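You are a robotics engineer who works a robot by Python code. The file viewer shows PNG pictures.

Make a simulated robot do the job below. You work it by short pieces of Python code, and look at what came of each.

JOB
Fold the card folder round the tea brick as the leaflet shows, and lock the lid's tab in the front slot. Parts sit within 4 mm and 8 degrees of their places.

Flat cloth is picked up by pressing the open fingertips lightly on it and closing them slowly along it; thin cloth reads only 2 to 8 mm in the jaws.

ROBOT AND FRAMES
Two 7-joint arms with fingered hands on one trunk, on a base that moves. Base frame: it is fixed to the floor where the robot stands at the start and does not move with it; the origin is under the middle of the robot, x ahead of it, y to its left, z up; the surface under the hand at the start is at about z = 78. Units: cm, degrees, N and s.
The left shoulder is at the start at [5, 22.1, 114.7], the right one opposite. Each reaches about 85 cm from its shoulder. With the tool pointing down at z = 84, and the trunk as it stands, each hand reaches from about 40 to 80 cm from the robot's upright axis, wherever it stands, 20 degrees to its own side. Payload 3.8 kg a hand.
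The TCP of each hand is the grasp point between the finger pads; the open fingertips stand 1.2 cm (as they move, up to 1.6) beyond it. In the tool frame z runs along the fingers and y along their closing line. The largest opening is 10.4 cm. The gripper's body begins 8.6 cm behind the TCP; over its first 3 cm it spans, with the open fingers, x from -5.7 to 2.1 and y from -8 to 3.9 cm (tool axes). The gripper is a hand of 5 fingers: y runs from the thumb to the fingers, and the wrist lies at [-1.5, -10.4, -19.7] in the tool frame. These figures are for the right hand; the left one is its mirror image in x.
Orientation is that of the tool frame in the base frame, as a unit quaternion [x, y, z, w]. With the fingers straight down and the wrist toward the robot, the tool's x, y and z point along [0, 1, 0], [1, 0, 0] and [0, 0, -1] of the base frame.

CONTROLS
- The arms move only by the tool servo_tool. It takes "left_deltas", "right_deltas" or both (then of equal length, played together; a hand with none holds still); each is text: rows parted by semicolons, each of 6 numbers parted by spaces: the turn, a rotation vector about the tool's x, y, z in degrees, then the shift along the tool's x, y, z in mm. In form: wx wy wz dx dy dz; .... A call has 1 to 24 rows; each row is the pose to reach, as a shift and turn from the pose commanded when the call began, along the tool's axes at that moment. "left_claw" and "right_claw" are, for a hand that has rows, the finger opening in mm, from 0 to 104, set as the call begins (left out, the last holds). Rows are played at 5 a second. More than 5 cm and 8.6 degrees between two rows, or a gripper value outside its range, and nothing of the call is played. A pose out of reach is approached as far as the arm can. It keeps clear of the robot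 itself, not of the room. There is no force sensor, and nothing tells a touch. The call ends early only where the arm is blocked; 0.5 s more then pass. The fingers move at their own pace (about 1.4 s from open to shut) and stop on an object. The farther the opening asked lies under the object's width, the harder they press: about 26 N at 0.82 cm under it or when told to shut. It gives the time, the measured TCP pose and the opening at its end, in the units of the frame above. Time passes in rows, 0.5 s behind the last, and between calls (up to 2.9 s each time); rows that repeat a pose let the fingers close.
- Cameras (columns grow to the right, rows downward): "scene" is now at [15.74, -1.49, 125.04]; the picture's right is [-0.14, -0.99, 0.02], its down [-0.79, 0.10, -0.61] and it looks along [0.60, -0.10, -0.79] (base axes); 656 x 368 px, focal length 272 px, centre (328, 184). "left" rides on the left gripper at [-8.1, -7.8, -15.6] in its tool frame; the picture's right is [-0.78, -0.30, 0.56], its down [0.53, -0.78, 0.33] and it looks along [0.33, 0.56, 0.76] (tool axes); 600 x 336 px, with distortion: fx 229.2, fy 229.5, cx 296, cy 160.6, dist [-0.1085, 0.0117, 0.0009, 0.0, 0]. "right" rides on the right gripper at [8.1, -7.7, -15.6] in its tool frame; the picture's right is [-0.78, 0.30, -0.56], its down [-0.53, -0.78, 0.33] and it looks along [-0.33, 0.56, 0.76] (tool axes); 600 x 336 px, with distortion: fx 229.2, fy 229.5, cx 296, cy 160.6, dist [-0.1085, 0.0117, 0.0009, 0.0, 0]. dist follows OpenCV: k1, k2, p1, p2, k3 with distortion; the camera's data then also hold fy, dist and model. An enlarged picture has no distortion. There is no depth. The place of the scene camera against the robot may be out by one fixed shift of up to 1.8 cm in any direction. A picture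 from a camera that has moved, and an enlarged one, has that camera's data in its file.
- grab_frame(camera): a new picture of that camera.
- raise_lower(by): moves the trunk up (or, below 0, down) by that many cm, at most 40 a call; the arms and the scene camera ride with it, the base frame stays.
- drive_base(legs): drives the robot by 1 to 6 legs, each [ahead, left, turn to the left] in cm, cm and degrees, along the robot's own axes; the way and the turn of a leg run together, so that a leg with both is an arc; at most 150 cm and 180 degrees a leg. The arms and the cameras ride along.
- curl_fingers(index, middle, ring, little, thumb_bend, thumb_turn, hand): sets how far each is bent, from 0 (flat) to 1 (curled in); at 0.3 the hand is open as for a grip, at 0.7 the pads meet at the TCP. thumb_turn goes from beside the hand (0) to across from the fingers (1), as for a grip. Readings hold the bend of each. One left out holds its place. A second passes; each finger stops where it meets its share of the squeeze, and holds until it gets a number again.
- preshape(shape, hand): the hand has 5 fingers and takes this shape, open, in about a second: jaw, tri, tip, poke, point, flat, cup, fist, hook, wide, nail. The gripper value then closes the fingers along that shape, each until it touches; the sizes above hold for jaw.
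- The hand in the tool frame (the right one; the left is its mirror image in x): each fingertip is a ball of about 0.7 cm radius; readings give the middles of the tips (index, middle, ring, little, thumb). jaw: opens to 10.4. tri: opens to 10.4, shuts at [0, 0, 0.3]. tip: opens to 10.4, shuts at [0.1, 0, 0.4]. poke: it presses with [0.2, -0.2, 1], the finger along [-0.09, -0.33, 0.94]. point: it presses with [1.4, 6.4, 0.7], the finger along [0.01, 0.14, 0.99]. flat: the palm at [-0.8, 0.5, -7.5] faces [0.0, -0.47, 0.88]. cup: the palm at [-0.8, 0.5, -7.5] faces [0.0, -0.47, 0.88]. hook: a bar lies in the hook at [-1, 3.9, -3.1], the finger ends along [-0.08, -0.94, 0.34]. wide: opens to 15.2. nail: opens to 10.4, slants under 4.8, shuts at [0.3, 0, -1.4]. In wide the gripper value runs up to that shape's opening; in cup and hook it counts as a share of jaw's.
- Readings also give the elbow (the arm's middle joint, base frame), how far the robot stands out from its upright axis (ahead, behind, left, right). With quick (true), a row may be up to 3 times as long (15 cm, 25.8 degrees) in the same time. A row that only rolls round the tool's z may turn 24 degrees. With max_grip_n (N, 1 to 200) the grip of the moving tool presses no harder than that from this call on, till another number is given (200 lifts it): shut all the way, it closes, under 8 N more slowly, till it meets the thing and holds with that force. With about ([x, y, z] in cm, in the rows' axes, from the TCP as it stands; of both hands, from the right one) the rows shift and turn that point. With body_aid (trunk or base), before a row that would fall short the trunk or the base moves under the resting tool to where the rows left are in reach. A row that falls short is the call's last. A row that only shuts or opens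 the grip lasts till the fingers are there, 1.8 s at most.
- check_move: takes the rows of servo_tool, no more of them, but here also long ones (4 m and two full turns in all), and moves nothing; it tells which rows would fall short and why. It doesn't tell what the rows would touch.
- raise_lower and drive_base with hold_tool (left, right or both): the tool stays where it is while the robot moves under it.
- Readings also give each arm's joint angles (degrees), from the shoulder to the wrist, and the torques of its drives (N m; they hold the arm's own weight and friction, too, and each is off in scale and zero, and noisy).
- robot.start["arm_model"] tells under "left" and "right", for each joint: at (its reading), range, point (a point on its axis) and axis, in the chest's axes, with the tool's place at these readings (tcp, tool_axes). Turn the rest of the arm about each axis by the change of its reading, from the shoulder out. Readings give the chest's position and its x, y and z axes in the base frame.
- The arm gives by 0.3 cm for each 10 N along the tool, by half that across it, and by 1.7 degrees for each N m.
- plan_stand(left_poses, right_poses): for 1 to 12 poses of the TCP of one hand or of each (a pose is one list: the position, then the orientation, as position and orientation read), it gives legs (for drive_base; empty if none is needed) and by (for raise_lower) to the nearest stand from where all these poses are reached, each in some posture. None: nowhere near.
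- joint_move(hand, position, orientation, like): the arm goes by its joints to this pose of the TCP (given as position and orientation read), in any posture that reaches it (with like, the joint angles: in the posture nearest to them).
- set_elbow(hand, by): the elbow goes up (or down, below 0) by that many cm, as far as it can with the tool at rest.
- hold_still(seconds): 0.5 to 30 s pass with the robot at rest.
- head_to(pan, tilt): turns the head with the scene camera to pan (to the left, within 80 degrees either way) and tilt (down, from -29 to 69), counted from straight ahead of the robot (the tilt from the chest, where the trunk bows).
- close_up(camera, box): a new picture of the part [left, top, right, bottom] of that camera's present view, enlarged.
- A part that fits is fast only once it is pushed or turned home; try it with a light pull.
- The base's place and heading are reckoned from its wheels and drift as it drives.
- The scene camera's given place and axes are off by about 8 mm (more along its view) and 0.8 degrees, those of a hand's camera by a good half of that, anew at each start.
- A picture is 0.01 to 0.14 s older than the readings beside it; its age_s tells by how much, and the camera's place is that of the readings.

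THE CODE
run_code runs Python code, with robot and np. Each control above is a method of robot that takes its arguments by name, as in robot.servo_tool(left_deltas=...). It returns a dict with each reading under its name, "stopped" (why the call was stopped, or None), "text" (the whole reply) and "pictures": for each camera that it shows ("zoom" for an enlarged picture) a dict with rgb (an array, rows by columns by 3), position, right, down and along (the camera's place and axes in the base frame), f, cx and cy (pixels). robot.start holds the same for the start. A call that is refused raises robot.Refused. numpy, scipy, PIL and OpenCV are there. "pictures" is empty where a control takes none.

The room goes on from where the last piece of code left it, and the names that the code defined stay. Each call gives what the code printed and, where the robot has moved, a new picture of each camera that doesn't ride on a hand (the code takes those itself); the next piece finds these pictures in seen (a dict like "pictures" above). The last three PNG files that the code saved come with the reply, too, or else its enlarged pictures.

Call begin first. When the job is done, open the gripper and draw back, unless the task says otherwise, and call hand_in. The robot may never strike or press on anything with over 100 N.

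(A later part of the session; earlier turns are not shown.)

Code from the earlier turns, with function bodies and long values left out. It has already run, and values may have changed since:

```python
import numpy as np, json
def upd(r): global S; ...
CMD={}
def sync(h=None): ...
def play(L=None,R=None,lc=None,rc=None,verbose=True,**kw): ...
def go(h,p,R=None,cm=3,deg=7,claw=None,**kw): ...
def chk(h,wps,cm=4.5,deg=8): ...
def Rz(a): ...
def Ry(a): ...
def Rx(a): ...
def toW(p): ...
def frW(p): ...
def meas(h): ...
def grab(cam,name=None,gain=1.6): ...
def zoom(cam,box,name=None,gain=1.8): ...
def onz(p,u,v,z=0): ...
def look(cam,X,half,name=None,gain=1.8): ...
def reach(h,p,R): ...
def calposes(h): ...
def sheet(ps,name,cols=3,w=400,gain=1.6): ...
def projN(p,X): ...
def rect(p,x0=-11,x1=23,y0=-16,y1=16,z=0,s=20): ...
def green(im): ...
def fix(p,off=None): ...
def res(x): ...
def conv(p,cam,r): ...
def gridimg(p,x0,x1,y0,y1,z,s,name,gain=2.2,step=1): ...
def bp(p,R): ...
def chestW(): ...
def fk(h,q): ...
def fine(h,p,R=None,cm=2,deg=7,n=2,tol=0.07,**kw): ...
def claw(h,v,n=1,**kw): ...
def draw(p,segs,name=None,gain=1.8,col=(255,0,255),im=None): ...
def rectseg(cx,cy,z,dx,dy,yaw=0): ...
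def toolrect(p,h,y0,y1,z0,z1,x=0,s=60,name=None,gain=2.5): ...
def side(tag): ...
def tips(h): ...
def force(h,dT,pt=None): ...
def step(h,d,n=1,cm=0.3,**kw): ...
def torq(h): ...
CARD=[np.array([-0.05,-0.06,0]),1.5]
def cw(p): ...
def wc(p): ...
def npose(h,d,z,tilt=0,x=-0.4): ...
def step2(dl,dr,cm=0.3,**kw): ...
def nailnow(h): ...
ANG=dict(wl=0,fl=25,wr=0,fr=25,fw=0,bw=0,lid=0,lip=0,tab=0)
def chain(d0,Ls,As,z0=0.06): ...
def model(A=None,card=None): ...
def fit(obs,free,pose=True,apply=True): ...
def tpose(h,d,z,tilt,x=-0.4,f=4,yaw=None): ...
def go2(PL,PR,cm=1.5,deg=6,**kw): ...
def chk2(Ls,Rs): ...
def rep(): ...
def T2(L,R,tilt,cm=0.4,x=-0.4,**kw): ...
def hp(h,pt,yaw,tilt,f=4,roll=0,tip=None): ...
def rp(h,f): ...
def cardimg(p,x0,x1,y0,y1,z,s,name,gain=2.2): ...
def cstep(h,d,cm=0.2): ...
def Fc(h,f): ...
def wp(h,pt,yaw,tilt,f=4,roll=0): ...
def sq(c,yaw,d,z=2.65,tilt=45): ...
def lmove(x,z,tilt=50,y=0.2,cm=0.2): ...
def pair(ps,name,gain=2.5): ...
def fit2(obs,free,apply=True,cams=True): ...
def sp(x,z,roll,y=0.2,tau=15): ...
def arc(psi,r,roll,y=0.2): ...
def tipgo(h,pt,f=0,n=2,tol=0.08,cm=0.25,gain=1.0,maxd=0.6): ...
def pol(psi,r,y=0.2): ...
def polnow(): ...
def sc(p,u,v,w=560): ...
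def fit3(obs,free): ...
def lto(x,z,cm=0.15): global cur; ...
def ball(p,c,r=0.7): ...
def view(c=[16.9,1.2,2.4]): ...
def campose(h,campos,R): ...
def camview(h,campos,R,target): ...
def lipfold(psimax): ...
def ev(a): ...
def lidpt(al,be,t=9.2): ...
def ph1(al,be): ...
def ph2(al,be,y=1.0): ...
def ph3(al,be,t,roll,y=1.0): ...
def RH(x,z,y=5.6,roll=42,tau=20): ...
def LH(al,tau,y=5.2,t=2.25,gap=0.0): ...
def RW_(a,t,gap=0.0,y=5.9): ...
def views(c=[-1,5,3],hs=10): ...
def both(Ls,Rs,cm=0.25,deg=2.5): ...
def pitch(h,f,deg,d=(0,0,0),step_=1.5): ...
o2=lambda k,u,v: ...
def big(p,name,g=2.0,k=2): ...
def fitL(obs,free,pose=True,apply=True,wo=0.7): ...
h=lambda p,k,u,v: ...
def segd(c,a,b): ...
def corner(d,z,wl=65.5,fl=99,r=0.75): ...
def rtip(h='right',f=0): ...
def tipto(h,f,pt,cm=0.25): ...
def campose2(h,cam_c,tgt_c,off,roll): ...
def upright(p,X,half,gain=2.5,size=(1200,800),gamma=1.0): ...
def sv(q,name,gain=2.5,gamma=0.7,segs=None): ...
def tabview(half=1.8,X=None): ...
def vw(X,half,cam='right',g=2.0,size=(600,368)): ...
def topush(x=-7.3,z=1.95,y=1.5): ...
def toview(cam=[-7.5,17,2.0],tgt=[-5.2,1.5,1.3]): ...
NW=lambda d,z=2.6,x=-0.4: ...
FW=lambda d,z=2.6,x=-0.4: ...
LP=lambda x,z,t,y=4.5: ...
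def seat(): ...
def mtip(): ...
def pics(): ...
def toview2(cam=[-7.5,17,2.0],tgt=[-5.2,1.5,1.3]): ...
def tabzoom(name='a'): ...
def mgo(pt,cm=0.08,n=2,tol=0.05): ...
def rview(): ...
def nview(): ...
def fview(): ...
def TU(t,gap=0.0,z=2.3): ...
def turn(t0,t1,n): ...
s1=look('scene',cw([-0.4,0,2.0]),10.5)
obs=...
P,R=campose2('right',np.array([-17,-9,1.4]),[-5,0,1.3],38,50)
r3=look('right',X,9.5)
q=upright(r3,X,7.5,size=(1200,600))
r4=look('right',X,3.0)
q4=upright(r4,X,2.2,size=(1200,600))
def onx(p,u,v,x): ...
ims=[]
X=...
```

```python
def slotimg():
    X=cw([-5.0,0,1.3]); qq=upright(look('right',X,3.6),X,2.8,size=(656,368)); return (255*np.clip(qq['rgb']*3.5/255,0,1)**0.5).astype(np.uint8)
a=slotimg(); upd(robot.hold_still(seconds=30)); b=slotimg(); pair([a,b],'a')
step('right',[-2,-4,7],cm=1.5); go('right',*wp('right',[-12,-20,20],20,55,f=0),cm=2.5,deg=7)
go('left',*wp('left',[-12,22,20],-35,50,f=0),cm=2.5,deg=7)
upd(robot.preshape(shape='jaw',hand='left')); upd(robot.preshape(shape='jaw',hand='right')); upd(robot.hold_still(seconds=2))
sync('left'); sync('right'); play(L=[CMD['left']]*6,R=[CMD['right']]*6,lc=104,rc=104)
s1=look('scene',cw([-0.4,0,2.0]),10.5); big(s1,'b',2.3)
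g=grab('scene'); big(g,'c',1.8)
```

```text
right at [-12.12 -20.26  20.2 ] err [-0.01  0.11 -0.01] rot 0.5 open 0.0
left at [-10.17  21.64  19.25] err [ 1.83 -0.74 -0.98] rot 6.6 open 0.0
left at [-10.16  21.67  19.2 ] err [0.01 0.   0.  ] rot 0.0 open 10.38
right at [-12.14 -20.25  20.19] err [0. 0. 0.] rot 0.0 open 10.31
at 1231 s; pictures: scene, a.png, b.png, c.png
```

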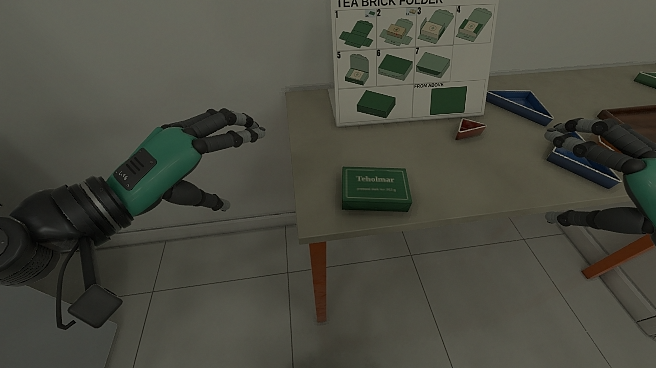

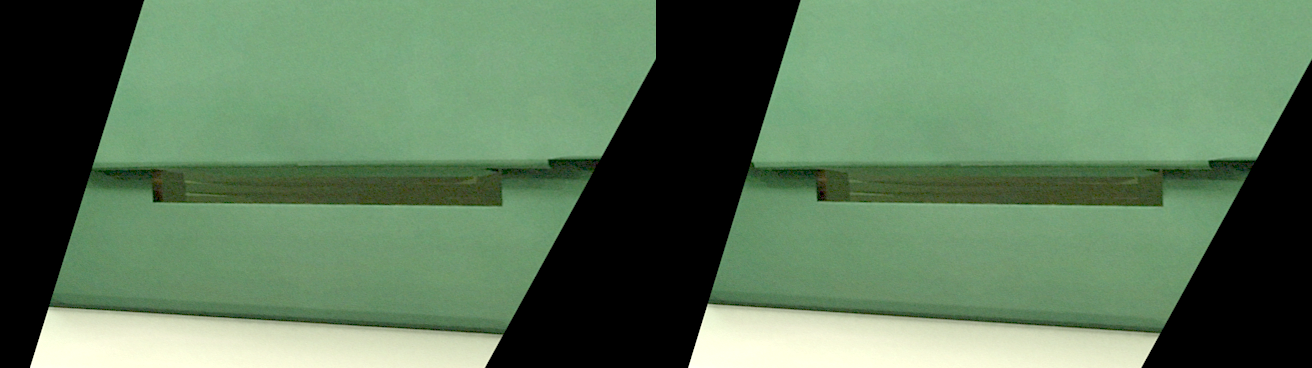

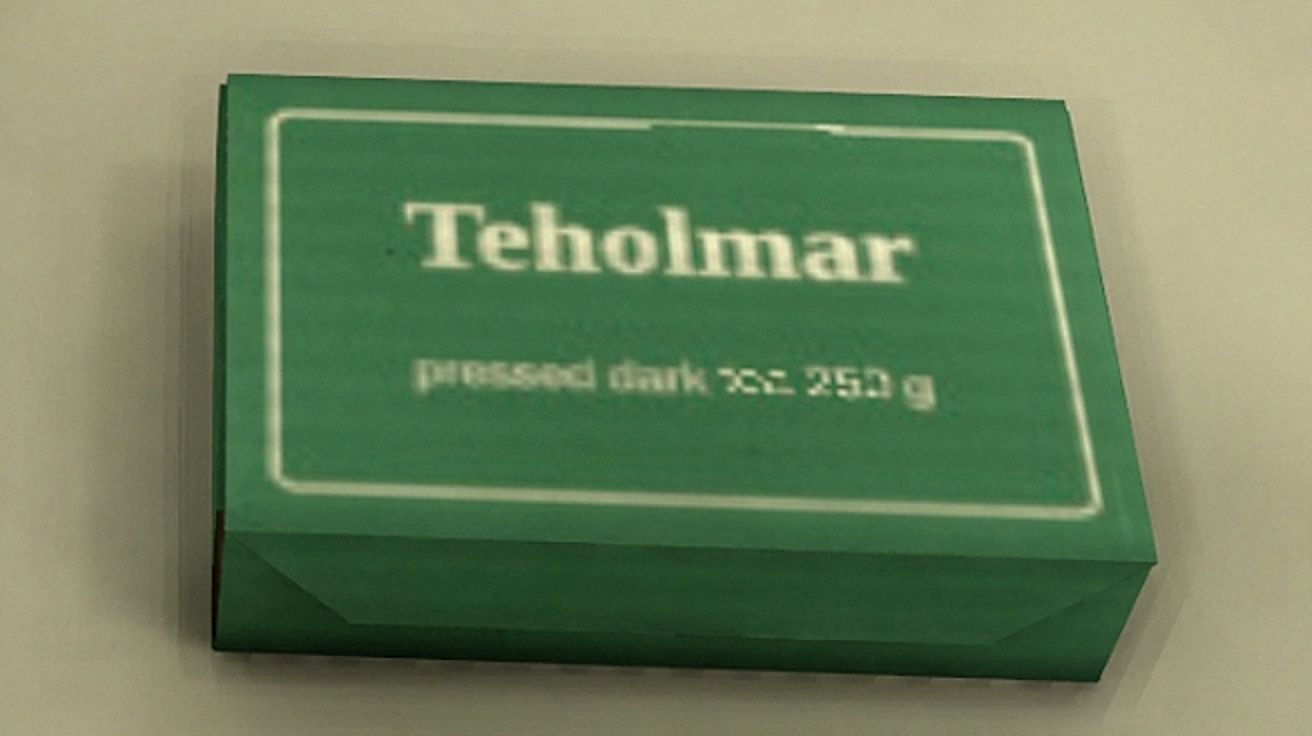

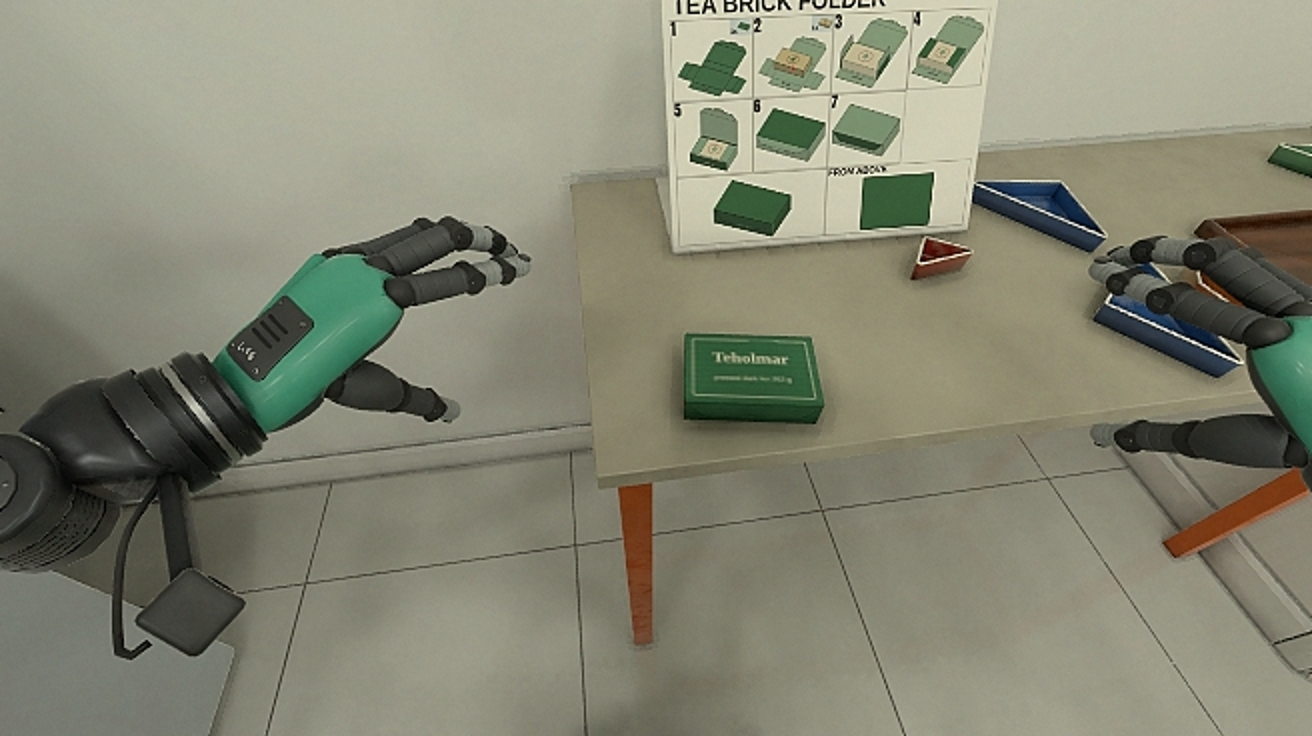

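Request:
hand_in()

```text
Handed in.
```

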